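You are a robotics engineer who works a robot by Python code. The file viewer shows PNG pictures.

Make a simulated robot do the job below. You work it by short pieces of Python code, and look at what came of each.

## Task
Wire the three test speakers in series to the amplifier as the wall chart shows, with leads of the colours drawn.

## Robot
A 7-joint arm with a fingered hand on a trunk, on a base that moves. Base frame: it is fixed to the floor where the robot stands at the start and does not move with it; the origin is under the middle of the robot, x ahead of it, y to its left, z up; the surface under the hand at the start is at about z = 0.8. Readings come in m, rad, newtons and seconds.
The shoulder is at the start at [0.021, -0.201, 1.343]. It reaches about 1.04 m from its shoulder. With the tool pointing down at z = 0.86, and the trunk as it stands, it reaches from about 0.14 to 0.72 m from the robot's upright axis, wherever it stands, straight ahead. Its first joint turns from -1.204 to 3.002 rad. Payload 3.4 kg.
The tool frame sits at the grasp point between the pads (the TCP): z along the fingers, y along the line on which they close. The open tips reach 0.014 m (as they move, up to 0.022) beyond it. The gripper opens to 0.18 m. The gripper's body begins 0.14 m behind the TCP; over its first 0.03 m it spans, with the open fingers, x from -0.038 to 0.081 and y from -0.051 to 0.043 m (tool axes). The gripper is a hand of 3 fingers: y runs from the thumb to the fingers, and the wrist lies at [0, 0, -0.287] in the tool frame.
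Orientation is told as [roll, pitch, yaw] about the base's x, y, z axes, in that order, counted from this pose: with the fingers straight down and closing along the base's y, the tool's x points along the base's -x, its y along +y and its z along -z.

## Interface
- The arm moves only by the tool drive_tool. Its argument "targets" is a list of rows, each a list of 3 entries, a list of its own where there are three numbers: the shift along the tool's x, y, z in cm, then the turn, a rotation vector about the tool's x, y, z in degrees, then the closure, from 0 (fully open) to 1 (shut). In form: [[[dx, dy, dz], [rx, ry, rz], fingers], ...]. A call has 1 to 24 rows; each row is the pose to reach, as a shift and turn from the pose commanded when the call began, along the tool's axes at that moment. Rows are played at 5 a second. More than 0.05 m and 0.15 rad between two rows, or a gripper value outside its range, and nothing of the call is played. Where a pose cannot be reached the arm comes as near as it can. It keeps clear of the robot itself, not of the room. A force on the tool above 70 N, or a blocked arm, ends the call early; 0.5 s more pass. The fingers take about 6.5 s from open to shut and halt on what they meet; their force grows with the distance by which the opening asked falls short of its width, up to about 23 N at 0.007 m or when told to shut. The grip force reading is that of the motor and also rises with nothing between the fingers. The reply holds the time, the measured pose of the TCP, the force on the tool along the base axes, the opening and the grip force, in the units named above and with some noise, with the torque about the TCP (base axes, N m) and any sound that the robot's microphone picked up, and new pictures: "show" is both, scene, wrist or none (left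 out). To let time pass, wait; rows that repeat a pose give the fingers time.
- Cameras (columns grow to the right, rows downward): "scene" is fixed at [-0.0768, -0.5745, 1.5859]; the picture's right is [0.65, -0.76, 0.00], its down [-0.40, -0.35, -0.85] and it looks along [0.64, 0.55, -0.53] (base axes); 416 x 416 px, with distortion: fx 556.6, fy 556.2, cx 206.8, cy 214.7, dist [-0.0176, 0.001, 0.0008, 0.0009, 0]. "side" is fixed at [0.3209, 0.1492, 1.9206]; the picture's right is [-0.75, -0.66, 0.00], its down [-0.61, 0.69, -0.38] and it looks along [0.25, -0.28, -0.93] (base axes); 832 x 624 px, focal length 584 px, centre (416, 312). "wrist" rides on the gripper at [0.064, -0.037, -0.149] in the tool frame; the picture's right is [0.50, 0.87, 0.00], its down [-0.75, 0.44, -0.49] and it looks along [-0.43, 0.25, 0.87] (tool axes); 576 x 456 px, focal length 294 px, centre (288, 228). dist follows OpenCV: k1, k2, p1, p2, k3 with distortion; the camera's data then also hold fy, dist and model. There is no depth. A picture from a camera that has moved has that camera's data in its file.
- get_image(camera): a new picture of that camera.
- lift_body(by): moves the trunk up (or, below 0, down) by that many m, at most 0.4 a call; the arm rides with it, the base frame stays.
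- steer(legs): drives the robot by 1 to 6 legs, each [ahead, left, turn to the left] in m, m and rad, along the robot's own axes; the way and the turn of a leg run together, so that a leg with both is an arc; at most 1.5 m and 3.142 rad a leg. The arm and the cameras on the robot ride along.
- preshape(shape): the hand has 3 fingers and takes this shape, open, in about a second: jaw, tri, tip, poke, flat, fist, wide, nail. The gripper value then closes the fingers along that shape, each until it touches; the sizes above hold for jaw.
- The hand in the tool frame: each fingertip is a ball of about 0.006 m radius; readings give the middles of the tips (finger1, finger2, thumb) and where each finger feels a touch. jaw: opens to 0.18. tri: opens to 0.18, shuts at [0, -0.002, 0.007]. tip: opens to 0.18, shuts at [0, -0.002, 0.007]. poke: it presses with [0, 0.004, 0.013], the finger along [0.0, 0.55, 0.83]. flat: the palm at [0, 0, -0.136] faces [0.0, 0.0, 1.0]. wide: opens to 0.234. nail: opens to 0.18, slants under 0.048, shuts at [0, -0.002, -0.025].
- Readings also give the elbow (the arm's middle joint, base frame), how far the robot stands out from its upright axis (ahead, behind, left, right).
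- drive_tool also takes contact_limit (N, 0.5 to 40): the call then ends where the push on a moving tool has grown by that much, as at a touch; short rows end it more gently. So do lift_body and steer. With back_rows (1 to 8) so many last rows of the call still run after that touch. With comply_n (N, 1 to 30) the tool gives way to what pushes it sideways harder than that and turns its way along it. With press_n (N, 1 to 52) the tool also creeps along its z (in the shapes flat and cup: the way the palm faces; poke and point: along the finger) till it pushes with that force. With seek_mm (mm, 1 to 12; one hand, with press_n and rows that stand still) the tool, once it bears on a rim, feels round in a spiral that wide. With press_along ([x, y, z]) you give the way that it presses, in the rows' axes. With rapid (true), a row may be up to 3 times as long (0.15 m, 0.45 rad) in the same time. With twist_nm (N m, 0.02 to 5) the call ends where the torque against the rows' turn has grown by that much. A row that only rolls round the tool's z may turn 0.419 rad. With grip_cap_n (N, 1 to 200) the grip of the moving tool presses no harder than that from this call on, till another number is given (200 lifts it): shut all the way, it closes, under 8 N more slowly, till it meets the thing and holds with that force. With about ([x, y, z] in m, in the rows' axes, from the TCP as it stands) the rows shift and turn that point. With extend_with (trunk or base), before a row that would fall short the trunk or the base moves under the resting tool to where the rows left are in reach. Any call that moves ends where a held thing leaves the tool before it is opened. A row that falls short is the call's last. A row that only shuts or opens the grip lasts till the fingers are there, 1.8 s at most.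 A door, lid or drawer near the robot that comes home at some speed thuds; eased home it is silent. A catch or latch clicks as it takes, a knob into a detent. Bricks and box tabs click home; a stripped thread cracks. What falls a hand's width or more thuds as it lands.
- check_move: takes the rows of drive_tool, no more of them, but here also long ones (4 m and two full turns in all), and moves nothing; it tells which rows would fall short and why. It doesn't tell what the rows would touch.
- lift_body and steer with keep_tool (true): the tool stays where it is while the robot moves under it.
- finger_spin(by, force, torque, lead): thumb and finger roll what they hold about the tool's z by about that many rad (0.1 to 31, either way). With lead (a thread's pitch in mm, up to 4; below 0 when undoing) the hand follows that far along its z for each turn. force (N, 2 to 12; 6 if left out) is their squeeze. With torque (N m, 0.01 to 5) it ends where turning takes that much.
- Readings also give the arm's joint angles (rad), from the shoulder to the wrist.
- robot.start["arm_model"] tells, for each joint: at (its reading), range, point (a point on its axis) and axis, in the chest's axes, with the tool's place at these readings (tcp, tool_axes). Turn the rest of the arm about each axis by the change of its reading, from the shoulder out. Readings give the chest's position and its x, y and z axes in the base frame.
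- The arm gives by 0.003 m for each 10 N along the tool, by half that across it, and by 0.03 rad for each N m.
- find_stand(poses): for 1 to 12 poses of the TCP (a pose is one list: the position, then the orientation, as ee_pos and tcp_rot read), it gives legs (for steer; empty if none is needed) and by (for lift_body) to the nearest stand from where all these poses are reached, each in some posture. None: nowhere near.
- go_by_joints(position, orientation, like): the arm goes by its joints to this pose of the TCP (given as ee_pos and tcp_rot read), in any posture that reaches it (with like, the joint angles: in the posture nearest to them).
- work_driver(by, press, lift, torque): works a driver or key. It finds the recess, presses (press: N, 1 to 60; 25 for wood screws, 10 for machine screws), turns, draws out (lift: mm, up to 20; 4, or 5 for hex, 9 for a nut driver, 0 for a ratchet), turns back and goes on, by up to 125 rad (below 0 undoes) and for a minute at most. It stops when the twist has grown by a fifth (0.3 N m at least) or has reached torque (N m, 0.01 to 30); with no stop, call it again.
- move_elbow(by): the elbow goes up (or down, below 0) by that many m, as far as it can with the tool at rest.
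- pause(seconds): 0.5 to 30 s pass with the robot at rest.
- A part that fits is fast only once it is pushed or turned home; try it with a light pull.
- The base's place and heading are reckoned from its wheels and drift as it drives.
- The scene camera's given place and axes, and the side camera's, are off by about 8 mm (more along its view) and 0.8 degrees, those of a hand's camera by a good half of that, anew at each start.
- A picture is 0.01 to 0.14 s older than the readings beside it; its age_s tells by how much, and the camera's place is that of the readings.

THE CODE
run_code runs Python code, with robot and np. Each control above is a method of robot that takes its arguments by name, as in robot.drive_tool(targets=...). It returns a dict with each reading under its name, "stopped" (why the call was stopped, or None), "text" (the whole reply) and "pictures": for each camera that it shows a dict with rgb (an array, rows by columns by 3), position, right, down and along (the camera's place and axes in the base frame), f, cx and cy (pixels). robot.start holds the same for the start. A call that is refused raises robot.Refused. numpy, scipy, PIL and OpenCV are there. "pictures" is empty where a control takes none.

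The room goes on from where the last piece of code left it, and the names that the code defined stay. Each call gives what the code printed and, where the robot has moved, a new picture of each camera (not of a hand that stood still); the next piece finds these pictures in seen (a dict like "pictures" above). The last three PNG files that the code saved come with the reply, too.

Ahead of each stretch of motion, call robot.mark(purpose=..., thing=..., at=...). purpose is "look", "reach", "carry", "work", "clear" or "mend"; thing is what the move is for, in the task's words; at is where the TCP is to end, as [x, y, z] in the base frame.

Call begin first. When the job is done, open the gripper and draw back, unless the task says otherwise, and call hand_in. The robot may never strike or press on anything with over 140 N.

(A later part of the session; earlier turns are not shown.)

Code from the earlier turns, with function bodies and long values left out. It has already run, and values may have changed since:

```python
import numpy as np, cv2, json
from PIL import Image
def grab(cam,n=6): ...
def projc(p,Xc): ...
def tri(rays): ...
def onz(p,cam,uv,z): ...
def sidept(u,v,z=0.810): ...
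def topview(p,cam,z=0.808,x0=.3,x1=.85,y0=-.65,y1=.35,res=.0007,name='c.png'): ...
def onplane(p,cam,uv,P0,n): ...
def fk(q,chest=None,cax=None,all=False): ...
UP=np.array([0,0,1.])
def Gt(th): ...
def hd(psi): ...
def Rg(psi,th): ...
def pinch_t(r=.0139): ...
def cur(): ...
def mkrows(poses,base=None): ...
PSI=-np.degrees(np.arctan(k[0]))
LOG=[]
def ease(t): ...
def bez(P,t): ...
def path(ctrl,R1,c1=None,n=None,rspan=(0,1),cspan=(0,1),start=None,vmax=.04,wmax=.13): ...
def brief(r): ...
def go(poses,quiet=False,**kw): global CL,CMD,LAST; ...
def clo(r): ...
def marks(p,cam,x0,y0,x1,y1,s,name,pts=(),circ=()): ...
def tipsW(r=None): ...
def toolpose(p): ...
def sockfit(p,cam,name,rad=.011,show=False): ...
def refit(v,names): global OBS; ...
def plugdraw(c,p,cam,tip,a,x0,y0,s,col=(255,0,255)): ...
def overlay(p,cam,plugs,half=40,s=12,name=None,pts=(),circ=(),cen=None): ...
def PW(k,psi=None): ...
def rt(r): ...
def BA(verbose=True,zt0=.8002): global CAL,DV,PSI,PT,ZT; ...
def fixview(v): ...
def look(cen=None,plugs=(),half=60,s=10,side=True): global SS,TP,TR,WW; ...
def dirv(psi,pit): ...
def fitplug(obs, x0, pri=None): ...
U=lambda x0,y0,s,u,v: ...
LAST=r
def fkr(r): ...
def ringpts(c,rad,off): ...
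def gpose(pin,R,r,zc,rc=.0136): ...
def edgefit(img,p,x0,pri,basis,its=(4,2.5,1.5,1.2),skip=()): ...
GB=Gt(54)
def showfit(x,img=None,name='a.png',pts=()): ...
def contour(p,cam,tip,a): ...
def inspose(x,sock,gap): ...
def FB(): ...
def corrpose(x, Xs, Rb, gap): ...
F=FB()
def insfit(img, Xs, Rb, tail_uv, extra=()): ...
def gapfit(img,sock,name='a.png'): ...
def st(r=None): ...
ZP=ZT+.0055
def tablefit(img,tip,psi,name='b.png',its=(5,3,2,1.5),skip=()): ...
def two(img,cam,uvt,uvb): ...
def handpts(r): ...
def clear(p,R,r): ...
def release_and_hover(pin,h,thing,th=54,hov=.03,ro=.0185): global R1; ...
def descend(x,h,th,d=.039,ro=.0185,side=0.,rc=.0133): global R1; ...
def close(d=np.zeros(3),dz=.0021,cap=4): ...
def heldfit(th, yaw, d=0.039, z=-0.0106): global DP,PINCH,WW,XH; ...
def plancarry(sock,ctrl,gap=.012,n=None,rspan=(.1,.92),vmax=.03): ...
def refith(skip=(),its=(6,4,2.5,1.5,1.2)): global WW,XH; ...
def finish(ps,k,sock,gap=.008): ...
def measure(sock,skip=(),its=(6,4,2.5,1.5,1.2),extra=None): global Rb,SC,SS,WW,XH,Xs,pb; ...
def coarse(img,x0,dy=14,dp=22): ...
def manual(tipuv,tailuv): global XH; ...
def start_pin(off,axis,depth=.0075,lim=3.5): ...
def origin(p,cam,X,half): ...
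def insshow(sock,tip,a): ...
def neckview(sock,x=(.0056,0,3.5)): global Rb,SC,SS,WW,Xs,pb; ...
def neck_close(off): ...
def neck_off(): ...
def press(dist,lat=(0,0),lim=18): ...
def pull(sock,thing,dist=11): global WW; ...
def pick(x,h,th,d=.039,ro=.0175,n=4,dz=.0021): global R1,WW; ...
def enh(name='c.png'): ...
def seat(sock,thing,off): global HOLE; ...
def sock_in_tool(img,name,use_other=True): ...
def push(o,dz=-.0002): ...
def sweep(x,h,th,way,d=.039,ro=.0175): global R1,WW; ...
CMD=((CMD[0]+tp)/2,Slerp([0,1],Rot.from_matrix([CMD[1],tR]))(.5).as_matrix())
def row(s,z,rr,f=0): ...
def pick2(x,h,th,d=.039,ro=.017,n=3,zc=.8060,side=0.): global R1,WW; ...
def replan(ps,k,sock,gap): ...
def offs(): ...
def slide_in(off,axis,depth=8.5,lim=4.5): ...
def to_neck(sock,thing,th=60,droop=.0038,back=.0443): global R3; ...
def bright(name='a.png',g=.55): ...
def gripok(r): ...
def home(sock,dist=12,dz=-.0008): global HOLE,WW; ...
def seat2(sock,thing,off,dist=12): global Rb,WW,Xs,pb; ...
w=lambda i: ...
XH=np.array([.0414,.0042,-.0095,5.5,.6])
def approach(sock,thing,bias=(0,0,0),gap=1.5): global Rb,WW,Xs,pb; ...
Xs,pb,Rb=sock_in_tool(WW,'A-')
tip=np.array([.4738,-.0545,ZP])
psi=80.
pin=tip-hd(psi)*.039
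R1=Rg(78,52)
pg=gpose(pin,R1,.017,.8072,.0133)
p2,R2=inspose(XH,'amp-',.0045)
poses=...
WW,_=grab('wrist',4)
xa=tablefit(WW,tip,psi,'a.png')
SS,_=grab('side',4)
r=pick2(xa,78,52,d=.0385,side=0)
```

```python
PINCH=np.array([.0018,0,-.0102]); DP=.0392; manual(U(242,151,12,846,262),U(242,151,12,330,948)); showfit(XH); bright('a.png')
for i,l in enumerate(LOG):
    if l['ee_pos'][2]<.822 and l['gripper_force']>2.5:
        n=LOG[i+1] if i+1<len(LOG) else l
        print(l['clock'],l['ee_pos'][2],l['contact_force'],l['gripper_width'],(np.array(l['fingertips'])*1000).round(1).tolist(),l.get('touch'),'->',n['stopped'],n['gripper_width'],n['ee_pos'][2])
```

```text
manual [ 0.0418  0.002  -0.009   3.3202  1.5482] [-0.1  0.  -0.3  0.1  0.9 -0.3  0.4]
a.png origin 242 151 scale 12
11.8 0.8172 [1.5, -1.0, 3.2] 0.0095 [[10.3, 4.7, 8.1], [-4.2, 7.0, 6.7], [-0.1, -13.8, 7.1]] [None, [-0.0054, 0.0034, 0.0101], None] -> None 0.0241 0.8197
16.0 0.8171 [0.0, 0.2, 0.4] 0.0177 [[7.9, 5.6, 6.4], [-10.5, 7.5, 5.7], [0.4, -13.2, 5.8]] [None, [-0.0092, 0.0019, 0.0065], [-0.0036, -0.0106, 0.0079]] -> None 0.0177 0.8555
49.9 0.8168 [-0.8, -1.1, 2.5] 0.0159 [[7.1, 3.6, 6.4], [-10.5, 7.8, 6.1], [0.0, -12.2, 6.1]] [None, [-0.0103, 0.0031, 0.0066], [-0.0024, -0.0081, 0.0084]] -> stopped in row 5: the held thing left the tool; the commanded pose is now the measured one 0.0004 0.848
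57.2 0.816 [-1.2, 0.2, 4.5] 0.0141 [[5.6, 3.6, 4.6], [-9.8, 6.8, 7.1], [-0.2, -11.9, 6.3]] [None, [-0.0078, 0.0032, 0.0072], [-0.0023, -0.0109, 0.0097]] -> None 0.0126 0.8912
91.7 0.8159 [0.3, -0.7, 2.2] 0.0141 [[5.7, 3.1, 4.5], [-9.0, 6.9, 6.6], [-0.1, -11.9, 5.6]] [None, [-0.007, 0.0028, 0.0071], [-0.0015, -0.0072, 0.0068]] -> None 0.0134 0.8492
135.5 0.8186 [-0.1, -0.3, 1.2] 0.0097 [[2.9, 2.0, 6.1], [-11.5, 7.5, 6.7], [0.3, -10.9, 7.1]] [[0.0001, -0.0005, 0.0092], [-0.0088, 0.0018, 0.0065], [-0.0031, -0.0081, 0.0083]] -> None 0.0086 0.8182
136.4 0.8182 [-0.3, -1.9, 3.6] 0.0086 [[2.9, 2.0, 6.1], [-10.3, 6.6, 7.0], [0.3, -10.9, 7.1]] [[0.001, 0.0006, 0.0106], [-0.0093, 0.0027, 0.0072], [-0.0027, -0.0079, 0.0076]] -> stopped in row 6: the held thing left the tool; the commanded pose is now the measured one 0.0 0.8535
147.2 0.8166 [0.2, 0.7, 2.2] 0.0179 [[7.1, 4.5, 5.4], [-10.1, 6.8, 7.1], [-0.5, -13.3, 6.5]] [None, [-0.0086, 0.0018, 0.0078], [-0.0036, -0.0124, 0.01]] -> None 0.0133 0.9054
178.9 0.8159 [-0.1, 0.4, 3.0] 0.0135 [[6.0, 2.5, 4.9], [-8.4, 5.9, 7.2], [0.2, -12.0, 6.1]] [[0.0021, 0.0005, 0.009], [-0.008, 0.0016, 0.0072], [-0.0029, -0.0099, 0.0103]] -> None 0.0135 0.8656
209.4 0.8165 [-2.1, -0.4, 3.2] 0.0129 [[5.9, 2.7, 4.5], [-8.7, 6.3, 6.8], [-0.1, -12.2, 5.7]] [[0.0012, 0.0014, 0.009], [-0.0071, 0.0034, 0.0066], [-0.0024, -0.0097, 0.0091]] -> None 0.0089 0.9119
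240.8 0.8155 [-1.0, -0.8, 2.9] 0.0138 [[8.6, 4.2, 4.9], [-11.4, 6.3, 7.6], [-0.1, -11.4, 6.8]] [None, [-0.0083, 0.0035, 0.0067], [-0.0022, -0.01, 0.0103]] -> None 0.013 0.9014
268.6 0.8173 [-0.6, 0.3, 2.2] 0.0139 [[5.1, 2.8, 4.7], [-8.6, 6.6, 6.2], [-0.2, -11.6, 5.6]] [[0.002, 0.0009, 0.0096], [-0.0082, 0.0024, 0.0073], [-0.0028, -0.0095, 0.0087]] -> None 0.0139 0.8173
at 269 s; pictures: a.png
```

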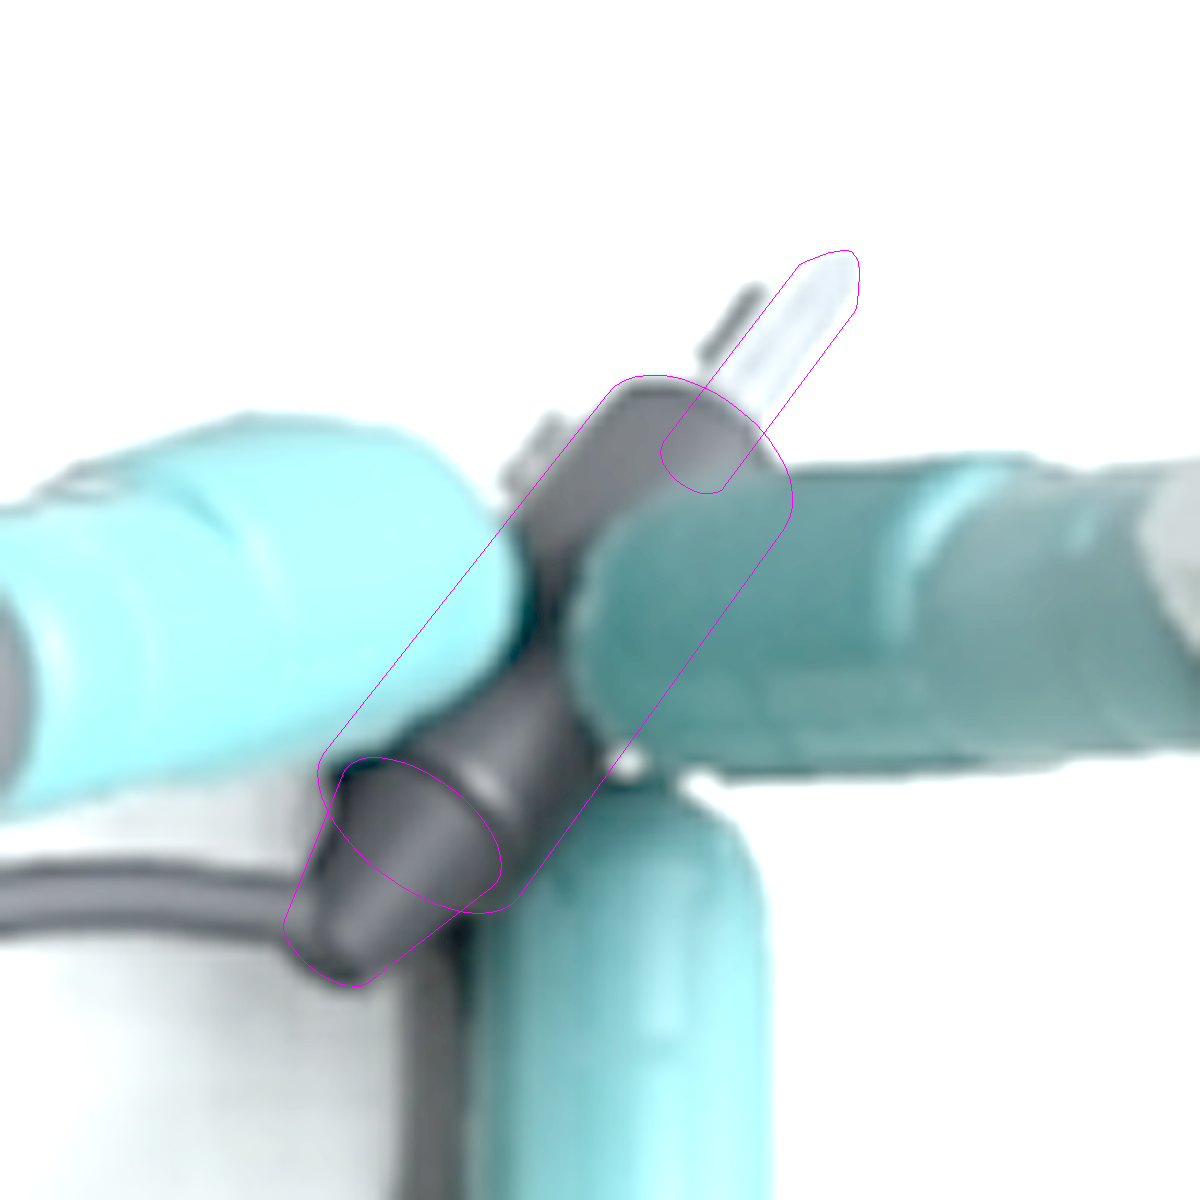

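```python
ps=plancarry('amp-',[np.array([.46,.02,.93]),np.array([.51,.22,.92])],gap=.0045,n=30,rspan=(.15,.88))
print(robot.check_move(targets=mkrows(ps[2::3]))['text'])
robot.mark(purpose='carry',thing='black lead plug to amplifier -',at=ps[-1][0].tolist())
k=18; r=go(ps[:k]); refith(its=(4,2.5,1.5,1.2)); bright('a.png')
```

```text
30 rows; least room {'box': 26, 'B-': 143, 'C+': 188, 'A+': 137, 'C-': 211, 'amp+': 34, 'B+': 115, 'A-': 124} pin gap 0.0045
every row is in reach
fingertips at the last pose, as now bent (base frame): [[0.657, 0.177, 0.851], [0.65, 0.168, 0.843], [0.653, 0.189, 0.841]]
{'stopped': None, 'clock': 272.9, 'ee_pos': [0.5457, 0.1498, 0.8913], 'tcp_rot': [0.576, 0.755, -2.052], 'contact_force': [0.5, -0.4, 0.4], 'torque': [0.01, -0.01, 0.03], 'gripper_width': 0.0137, 'gripper_force': 4.0, 'fingertips': [[0.0051, 0.0028, 0.0047], [-0.0073, 0.0077, 0.0068], [-0.0002, -0.0116, 0.0056]], 'touch': [[0.0007, 0.0014, 0.0083], [-0.0077, 0.0035, 0.0076], [-0.0027, -0.0079, 0.0071]], 'joint angles': [0.888, 0.291, -1.789, 1.843, -0.126, -1.306, 2.628], 'elbow': [0.3061, -0.2837, 1.0961], "joints allow a turn about the tool's z of": [1.396, -6.283], 'robot x, y, heading': [-0.0005, 0.0006, 0.0]}
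meas-cmd mm [ 0.0374 -0.2806  0.4647] deg [ 0.0424 -0.0327  0.0986]
edges [20, 4, 5, 7, 3] rms px 0.17 pri [ 0.9 -0.  -0.1]
[ 0.0418  0.0036 -0.0091  5.2421  1.5785]
a.png origin 242 151 scale 12
at 273 s; pictures: scene, wrist, side, a.png
```

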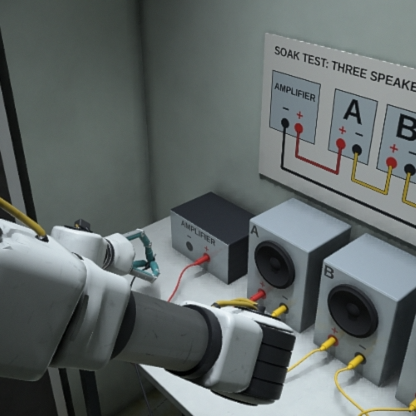

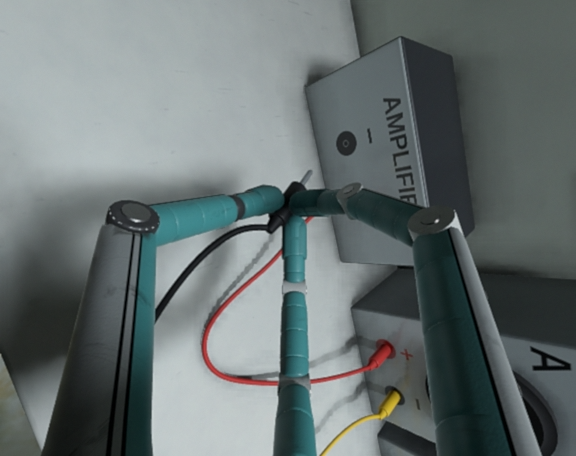

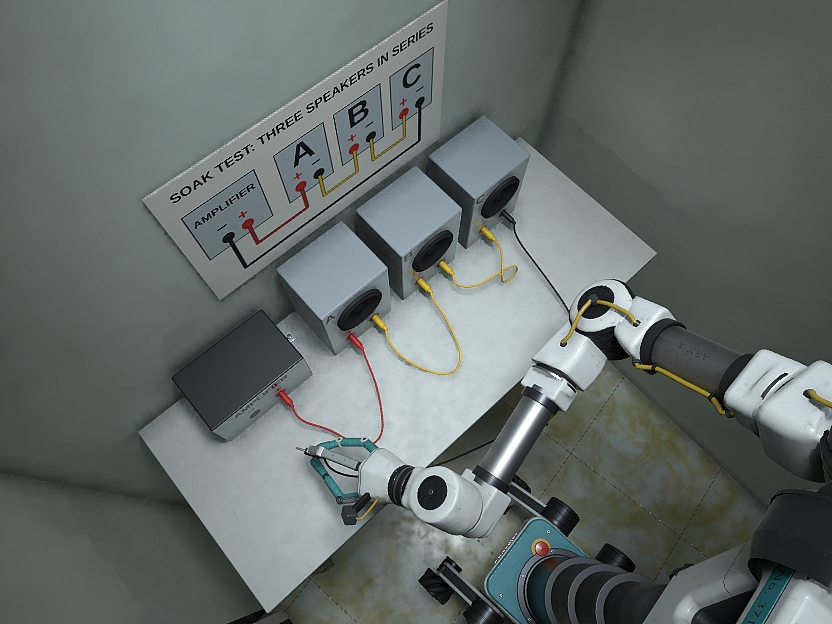

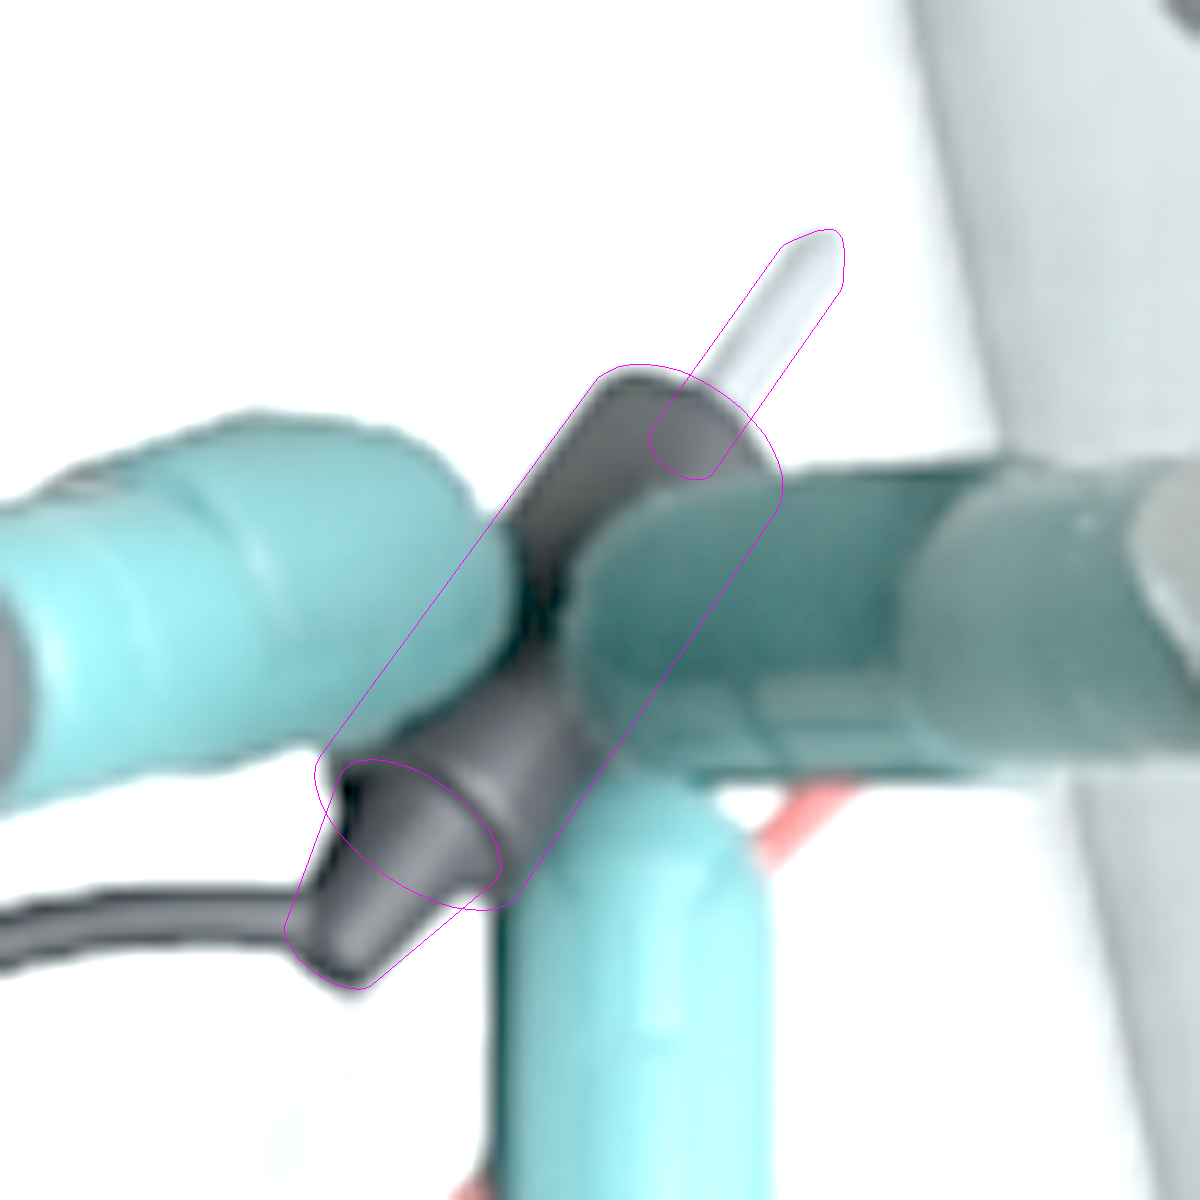

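```python
SS,_=grab('side',6)
im=np.clip(SS['rgb'],0,255).astype(np.uint8) if isinstance(SS,dict) else None
print(type(SS))
Image.fromarray((255*(im[200:560,330:680]/255.)**.7).astype(np.uint8)).resize((1050,1080),Image.BICUBIC).save('b.png')
```

```text
<class 'dict'>
at 274 s; pictures: b.png
```

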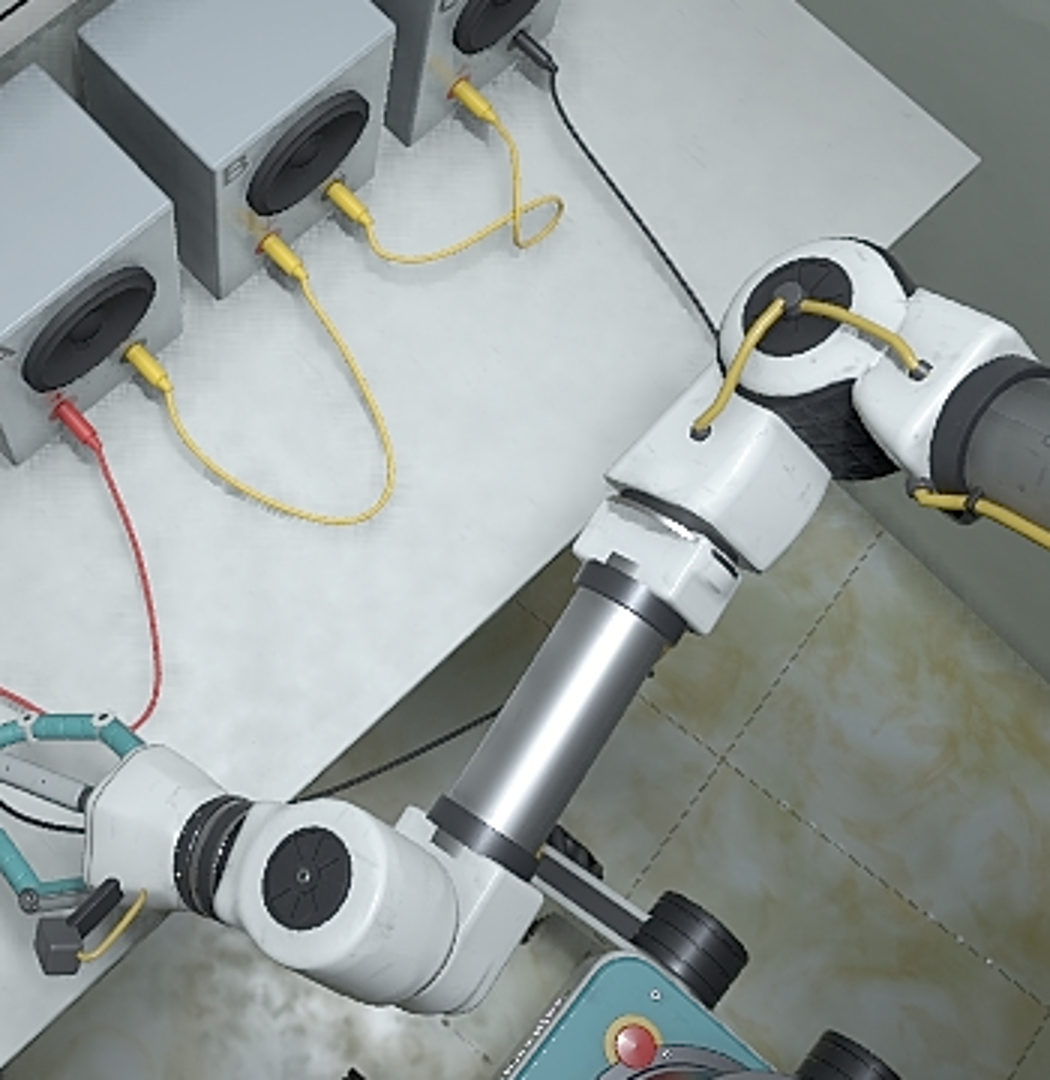

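```python
ps=replan(ps,k,'amp-',.0045); r=go(ps); measure('amp-',its=(2.5,1.5,1.2)); enh(); bright('a.png')
```

```text
{'stopped': None, 'clock': 276.9, 'ee_pos': [0.6498, 0.1797, 0.8494], 'tcp_rot': [0.571, 0.753, -2.593], 'contact_force': [-0.6, 0.1, -0.1], 'torque': [-0.03, 0.01, 0.0], 'gripper_width': 0.0137, 'gripper_force': 3.8, 'fingertips': [[0.0051, 0.0028, 0.0047], [-0.0073, 0.0077, 0.0068], [-0.0002, -0.0116, 0.0056]], 'touch': [[0.0018, 0.0012, 0.0086], [-0.0082, 0.0033, 0.0073], [-0.0033, -0.0081, 0.0071]], 'joint angles': [0.766, -0.175, -1.548, 1.077, -0.148, -1.415, 2.768], 'elbow': [0.2787, -0.1002, 1.0722], "joints allow a turn about the tool's z of": [0.524, -6.283], 'robot x, y, heading': [-0.0005, 0.0007, 0.0]}
meas-cmd mm [-0.4491  0.9447  0.2403] deg [0.0824 0.282  0.1281]
edges [19, 5, 6, 8, 3] rms px 0.29 pri [0.8 0.1 0. ]
[ 0.0415  0.0046 -0.0095  6.6665  1.0572]
amp- [('amp-', 86)] shift mm [-0.  -0.9 -0.4] res [-0.   0.1 -0.1  0.   0.   0.6] tcp rel [-46.4  -0.5   9.9]
hole - tip (in, left, up) mm [ 4.9718 -0.3291  0.7991] axis [ 0.9996  0.0255 -0.0116]
a.png origin 242 151 scale 12
at 277 s; pictures: scene, wrist, side, b.png, c.png, a.png
```

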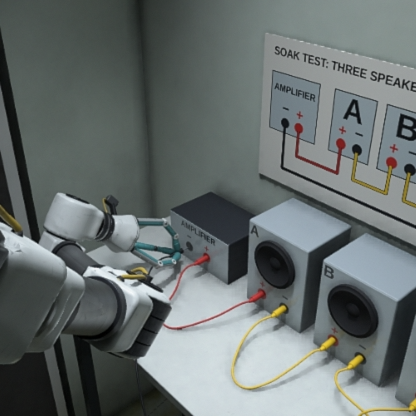

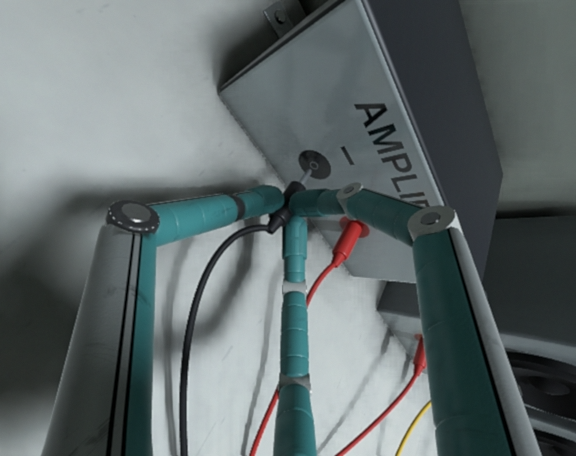

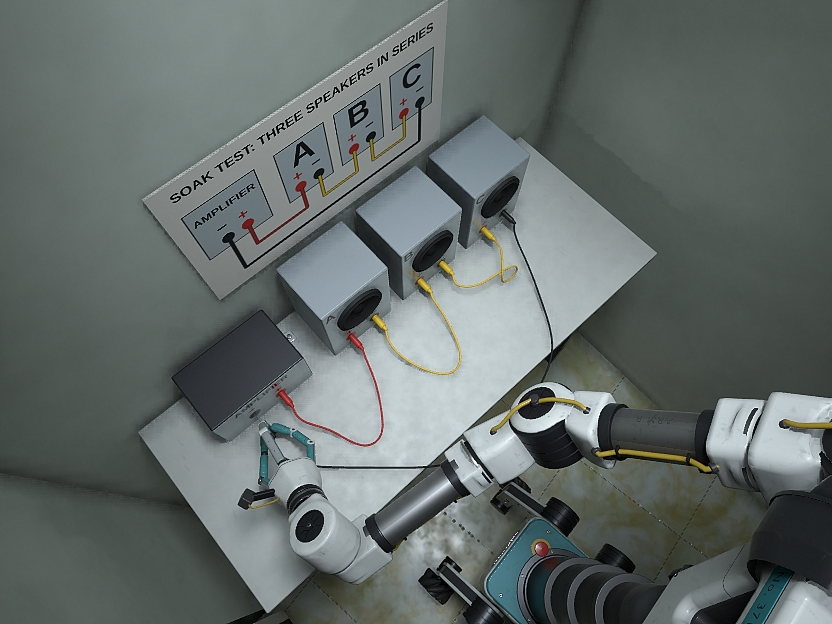

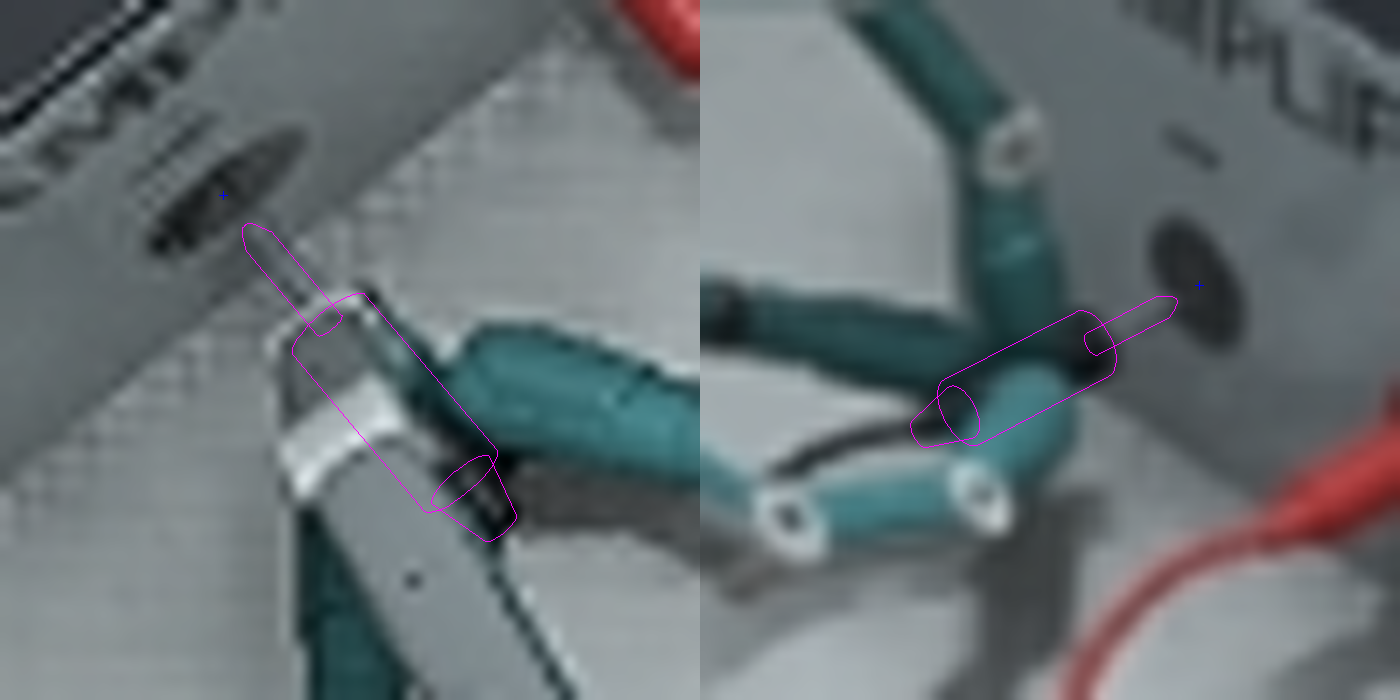

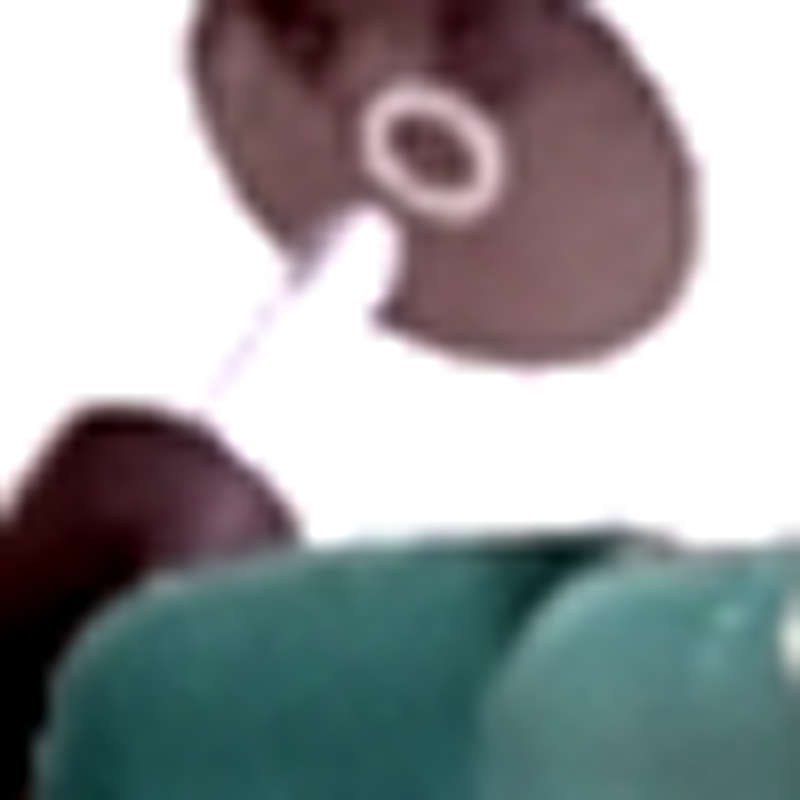

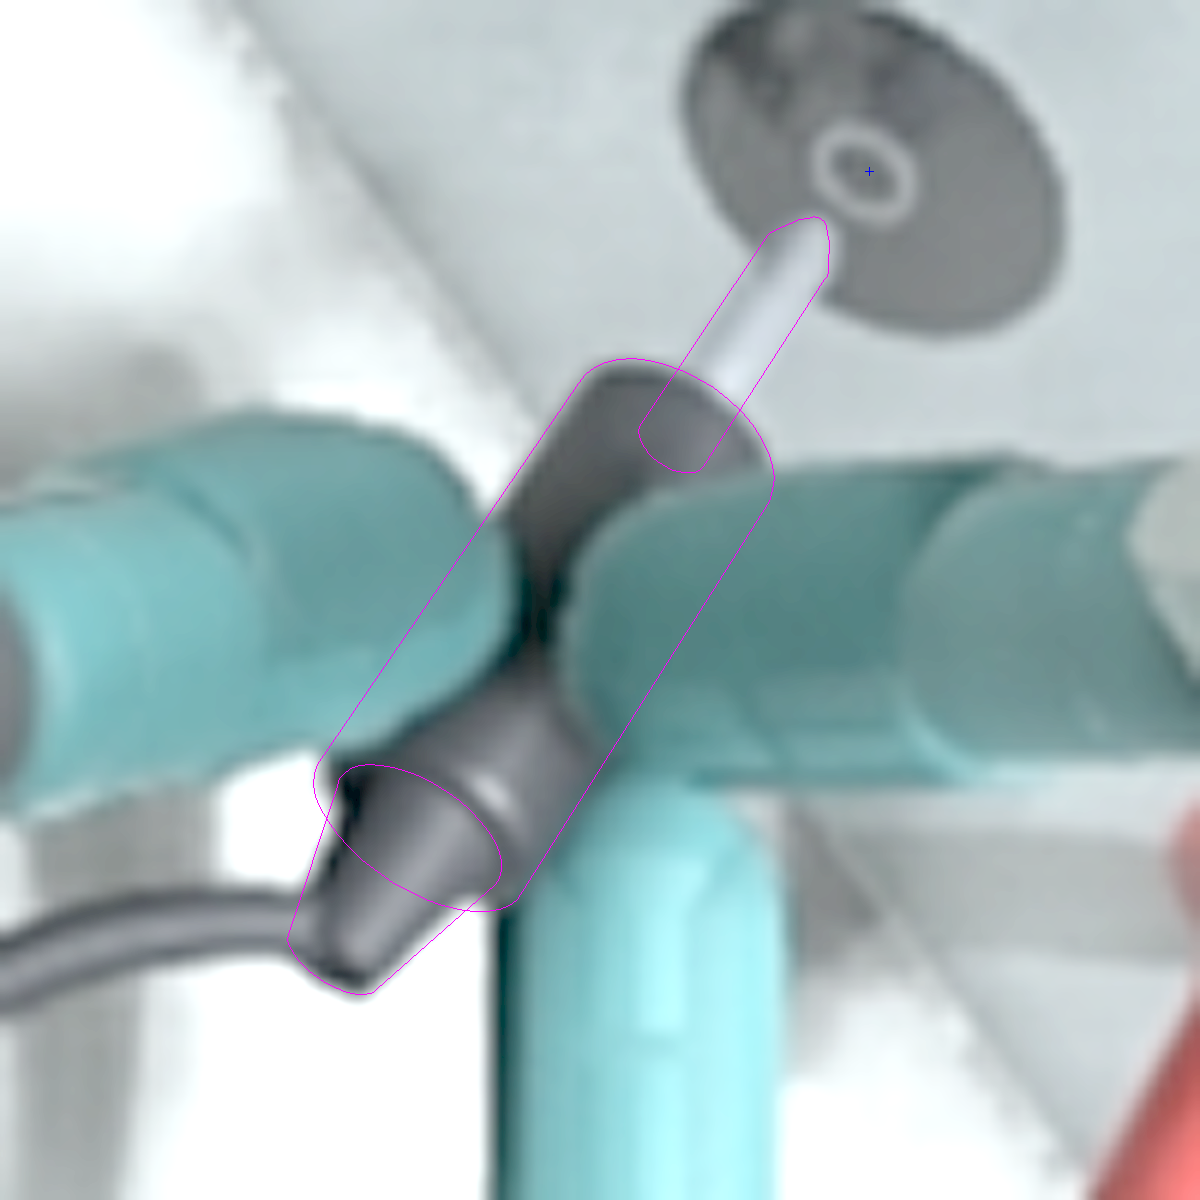

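```python
SS,_=grab('side',12); SC,_=grab('scene',12)
pl=[(pb+Rb@GB@XH[:3],Rb@GB@dirv(*XH[3:]))]
def boost(img,lo,hi):
    d=dict(img); d['rgb']=np.clip((img['rgb'].astype(float)-lo)/(hi-lo)*255,0,255).astype(img['rgb'].dtype); return d
A=np.hstack([overlay(boost(SS,40,160),'side',pl,half=20,s=17,pts=[PT['amp-']]),overlay(boost(SC,30,135),'scene',pl,half=20,s=17,pts=[PT['amp-']])])
Image.fromarray(A).save('b.png')
```

```text
at 277 s; pictures: b.png
```

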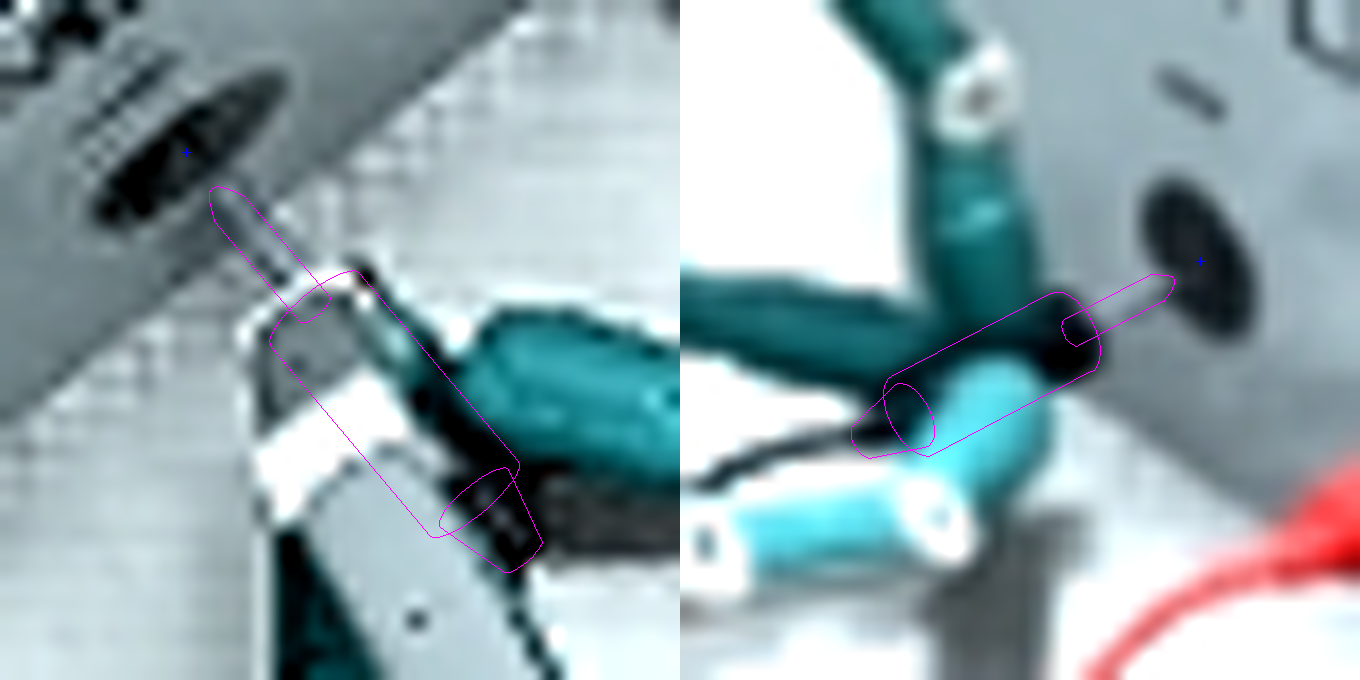

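```python
TH='black lead plug in amplifier -'
r=approach('amp-',TH,bias=np.array([0,0.1,0.1])); bright('a.png')
```

```text
force (in,left,up) [ 0.  -0.2 -0.3] stopped None {}
amp- [('amp-', 86), ('amp+', 70)] shift mm [ 0.9 -0.7 -0.4] res [-0.2  0.   0.6 -0.   0.2  0.1  0.1 -0.8  0.1] tcp rel [-41.9  -0.9  10.8]
at the mouth [0.4766 0.1226 0.0627] [ 0.0271 -0.0119]
force (in,left,up) [-1.2 -0.5 -0.4] stopped None {}
[[0.0062, 0.0028, 0.0052], [-0.0084, 0.0059, 0.0061], [-0.0002, -0.0116, 0.0056]] [None, [-0.0084, 0.0007, 0.0066], [-0.0029, -0.0072, 0.009]]
edges [11, 3, 2, 4, 0] rms px 0.51 pri [-0.1  0.2  0. ]
[ 0.0408  0.0037 -0.01    5.1851  0.303 ]
amp- [('amp-', 59), ('amp+', 59)] shift mm [ 0.8 -1.2 -0.4] res [-0.   0.   0.8  0.   0.2 -0.4 -0.  -1.   0. ] tcp rel [-32.8   0.1  10.7]
hole - tip (in, left, up) mm [-7.8541 -0.2239  0.4713] axis [ 0.9997  0.0022 -0.024 ]
a.png origin 242 151 scale 12
at 280 s; pictures: scene, wrist, side, b.png, c.png, a.png
```

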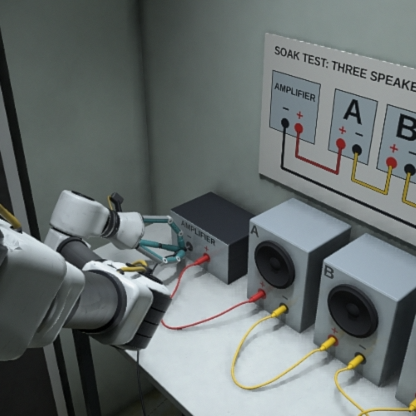

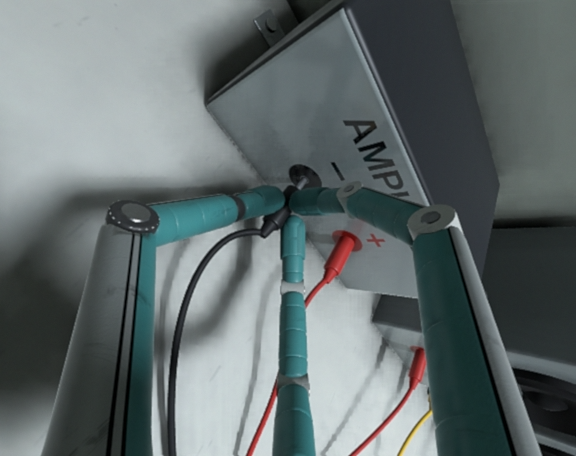

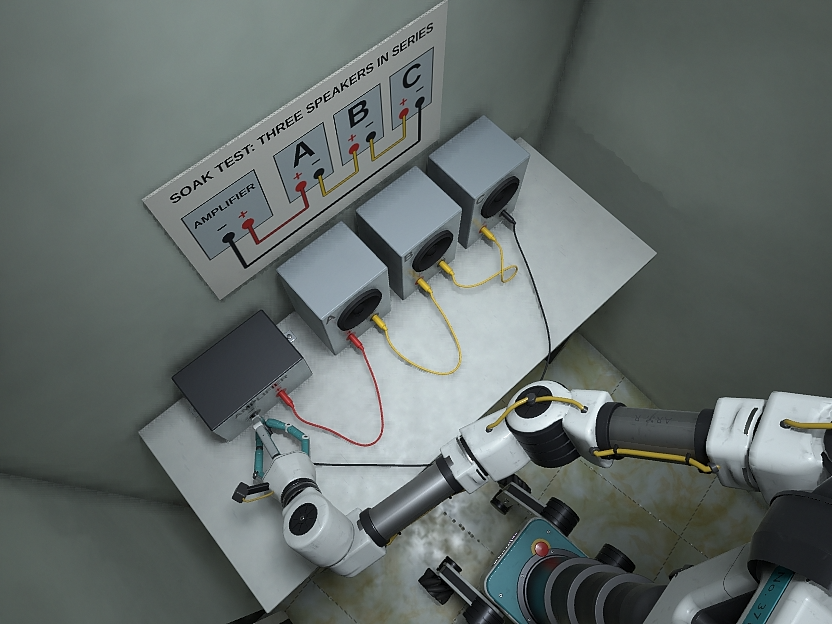

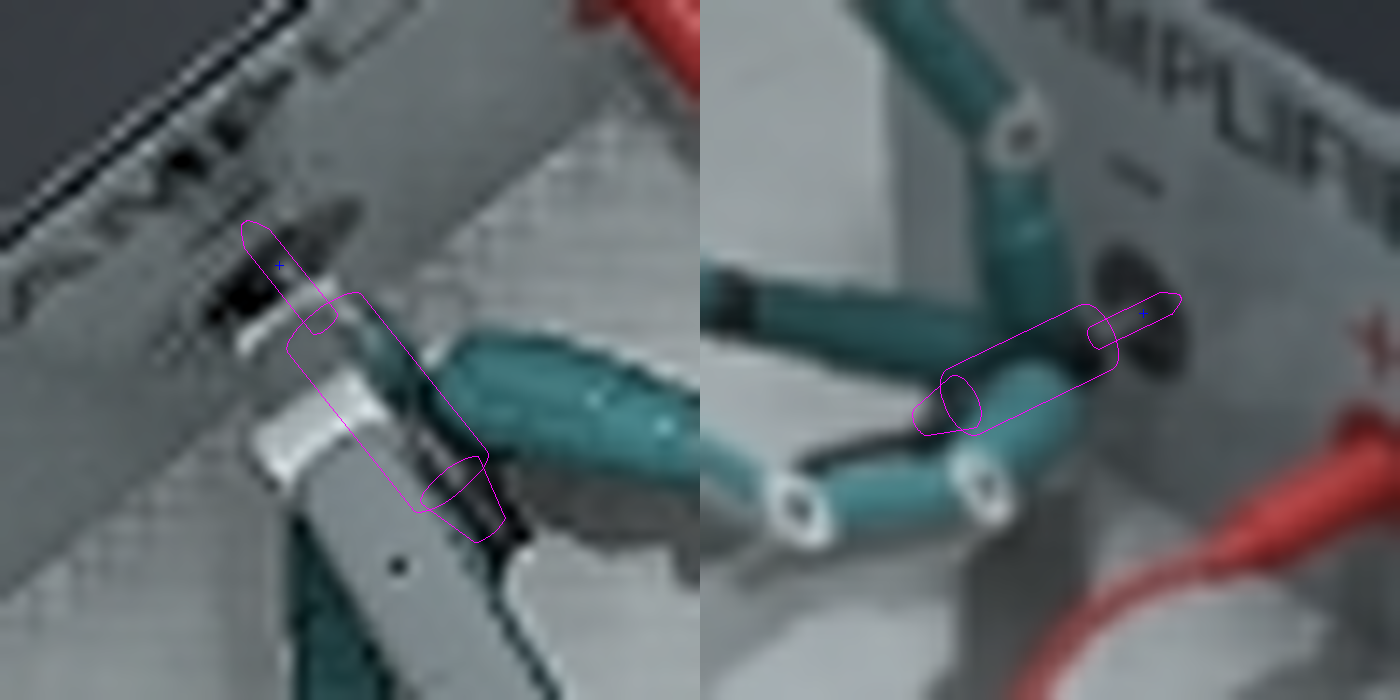

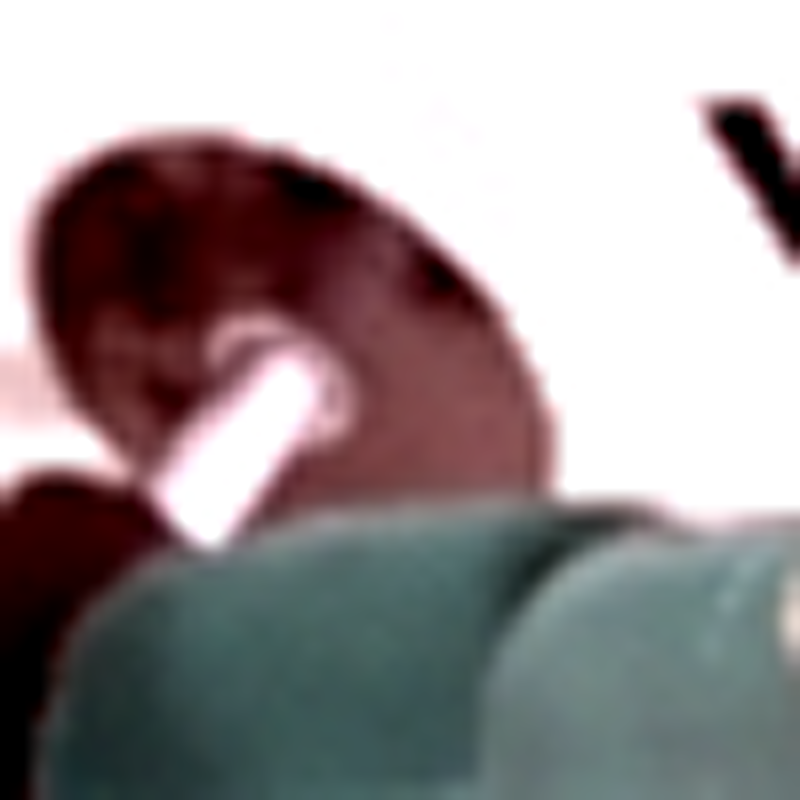

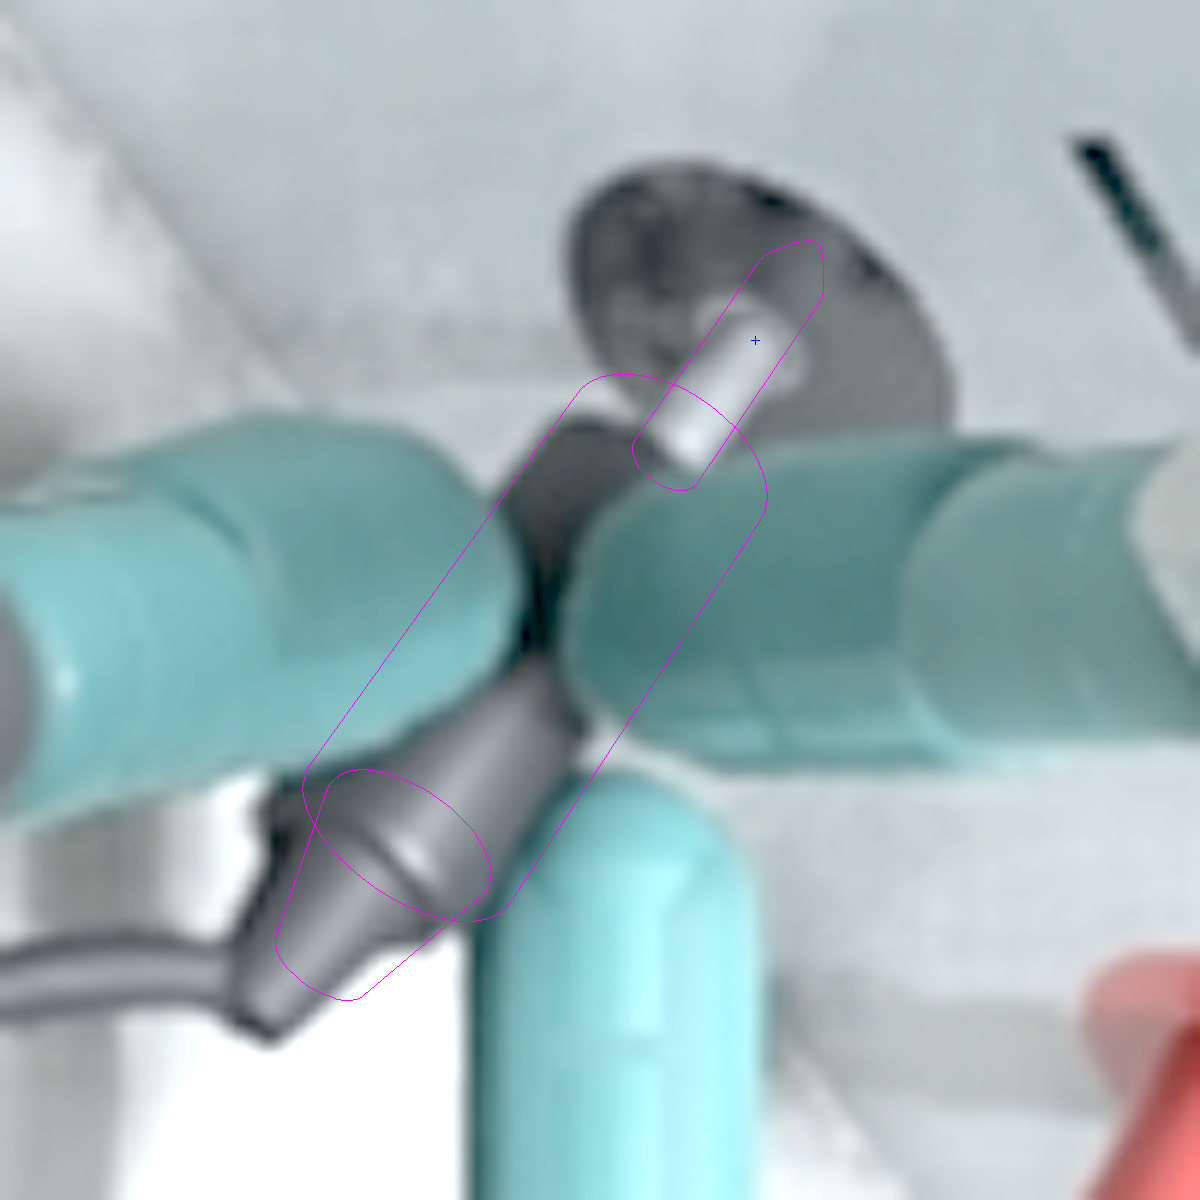

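```python
neckview('amp-',x=(.0053,0,1)); bright('a.png')
hole=CMD[0]+CMD[1]@Xs; Rn=Rg(PSI-2,64); p3=hole-F[:,0]*.0448-UP*.0052-Rn@pinch_t(.011)
print(robot.check_move(targets=mkrows([(p3,Rn,.8),(p3+F[:,0]*.022+UP*.003,Rn,.8)]))['text'], LAST['joint angles'],clear(p3,Rn,.0158),clear(p3+F[:,0]*.014,Rn,.011))
```

```text
amp- [('amp-', 59), ('amp+', 60)] shift mm [ 0.8 -1.2 -0.4] res [ 0.   0.   0.7  0.   0.2 -0.3 -0.1 -1.  -0.1] tcp rel [-32.8   0.1  10.7]
tips on plug [[-29.6, 0.1, 13.3], [-36.7, -9.3, 4.1], [-36.4, 10.0, 3.1]]
a.png origin 242 151 scale 12
b origins (238, 398) (156, 225)
every row is in reach
fingertips at the last pose, as now bent (base frame): [[0.676, 0.176, 0.85], [0.671, 0.167, 0.839], [0.673, 0.187, 0.838]] [0.791, -0.185, -1.557, 1.033, -0.122, -1.384, 2.773] {'box': 29, 'B-': 418, 'C+': 535, 'A+': 187, 'C-': 595, 'amp+': 34, 'B+': 360, 'A-': 244} {'box': 17, 'B-': 417, 'C+': 535, 'A+': 186, 'C-': 595, 'amp+': 26, 'B+': 359, 'A-': 243}
at 280 s; pictures: scene, wrist, side, b.png, a.png
```

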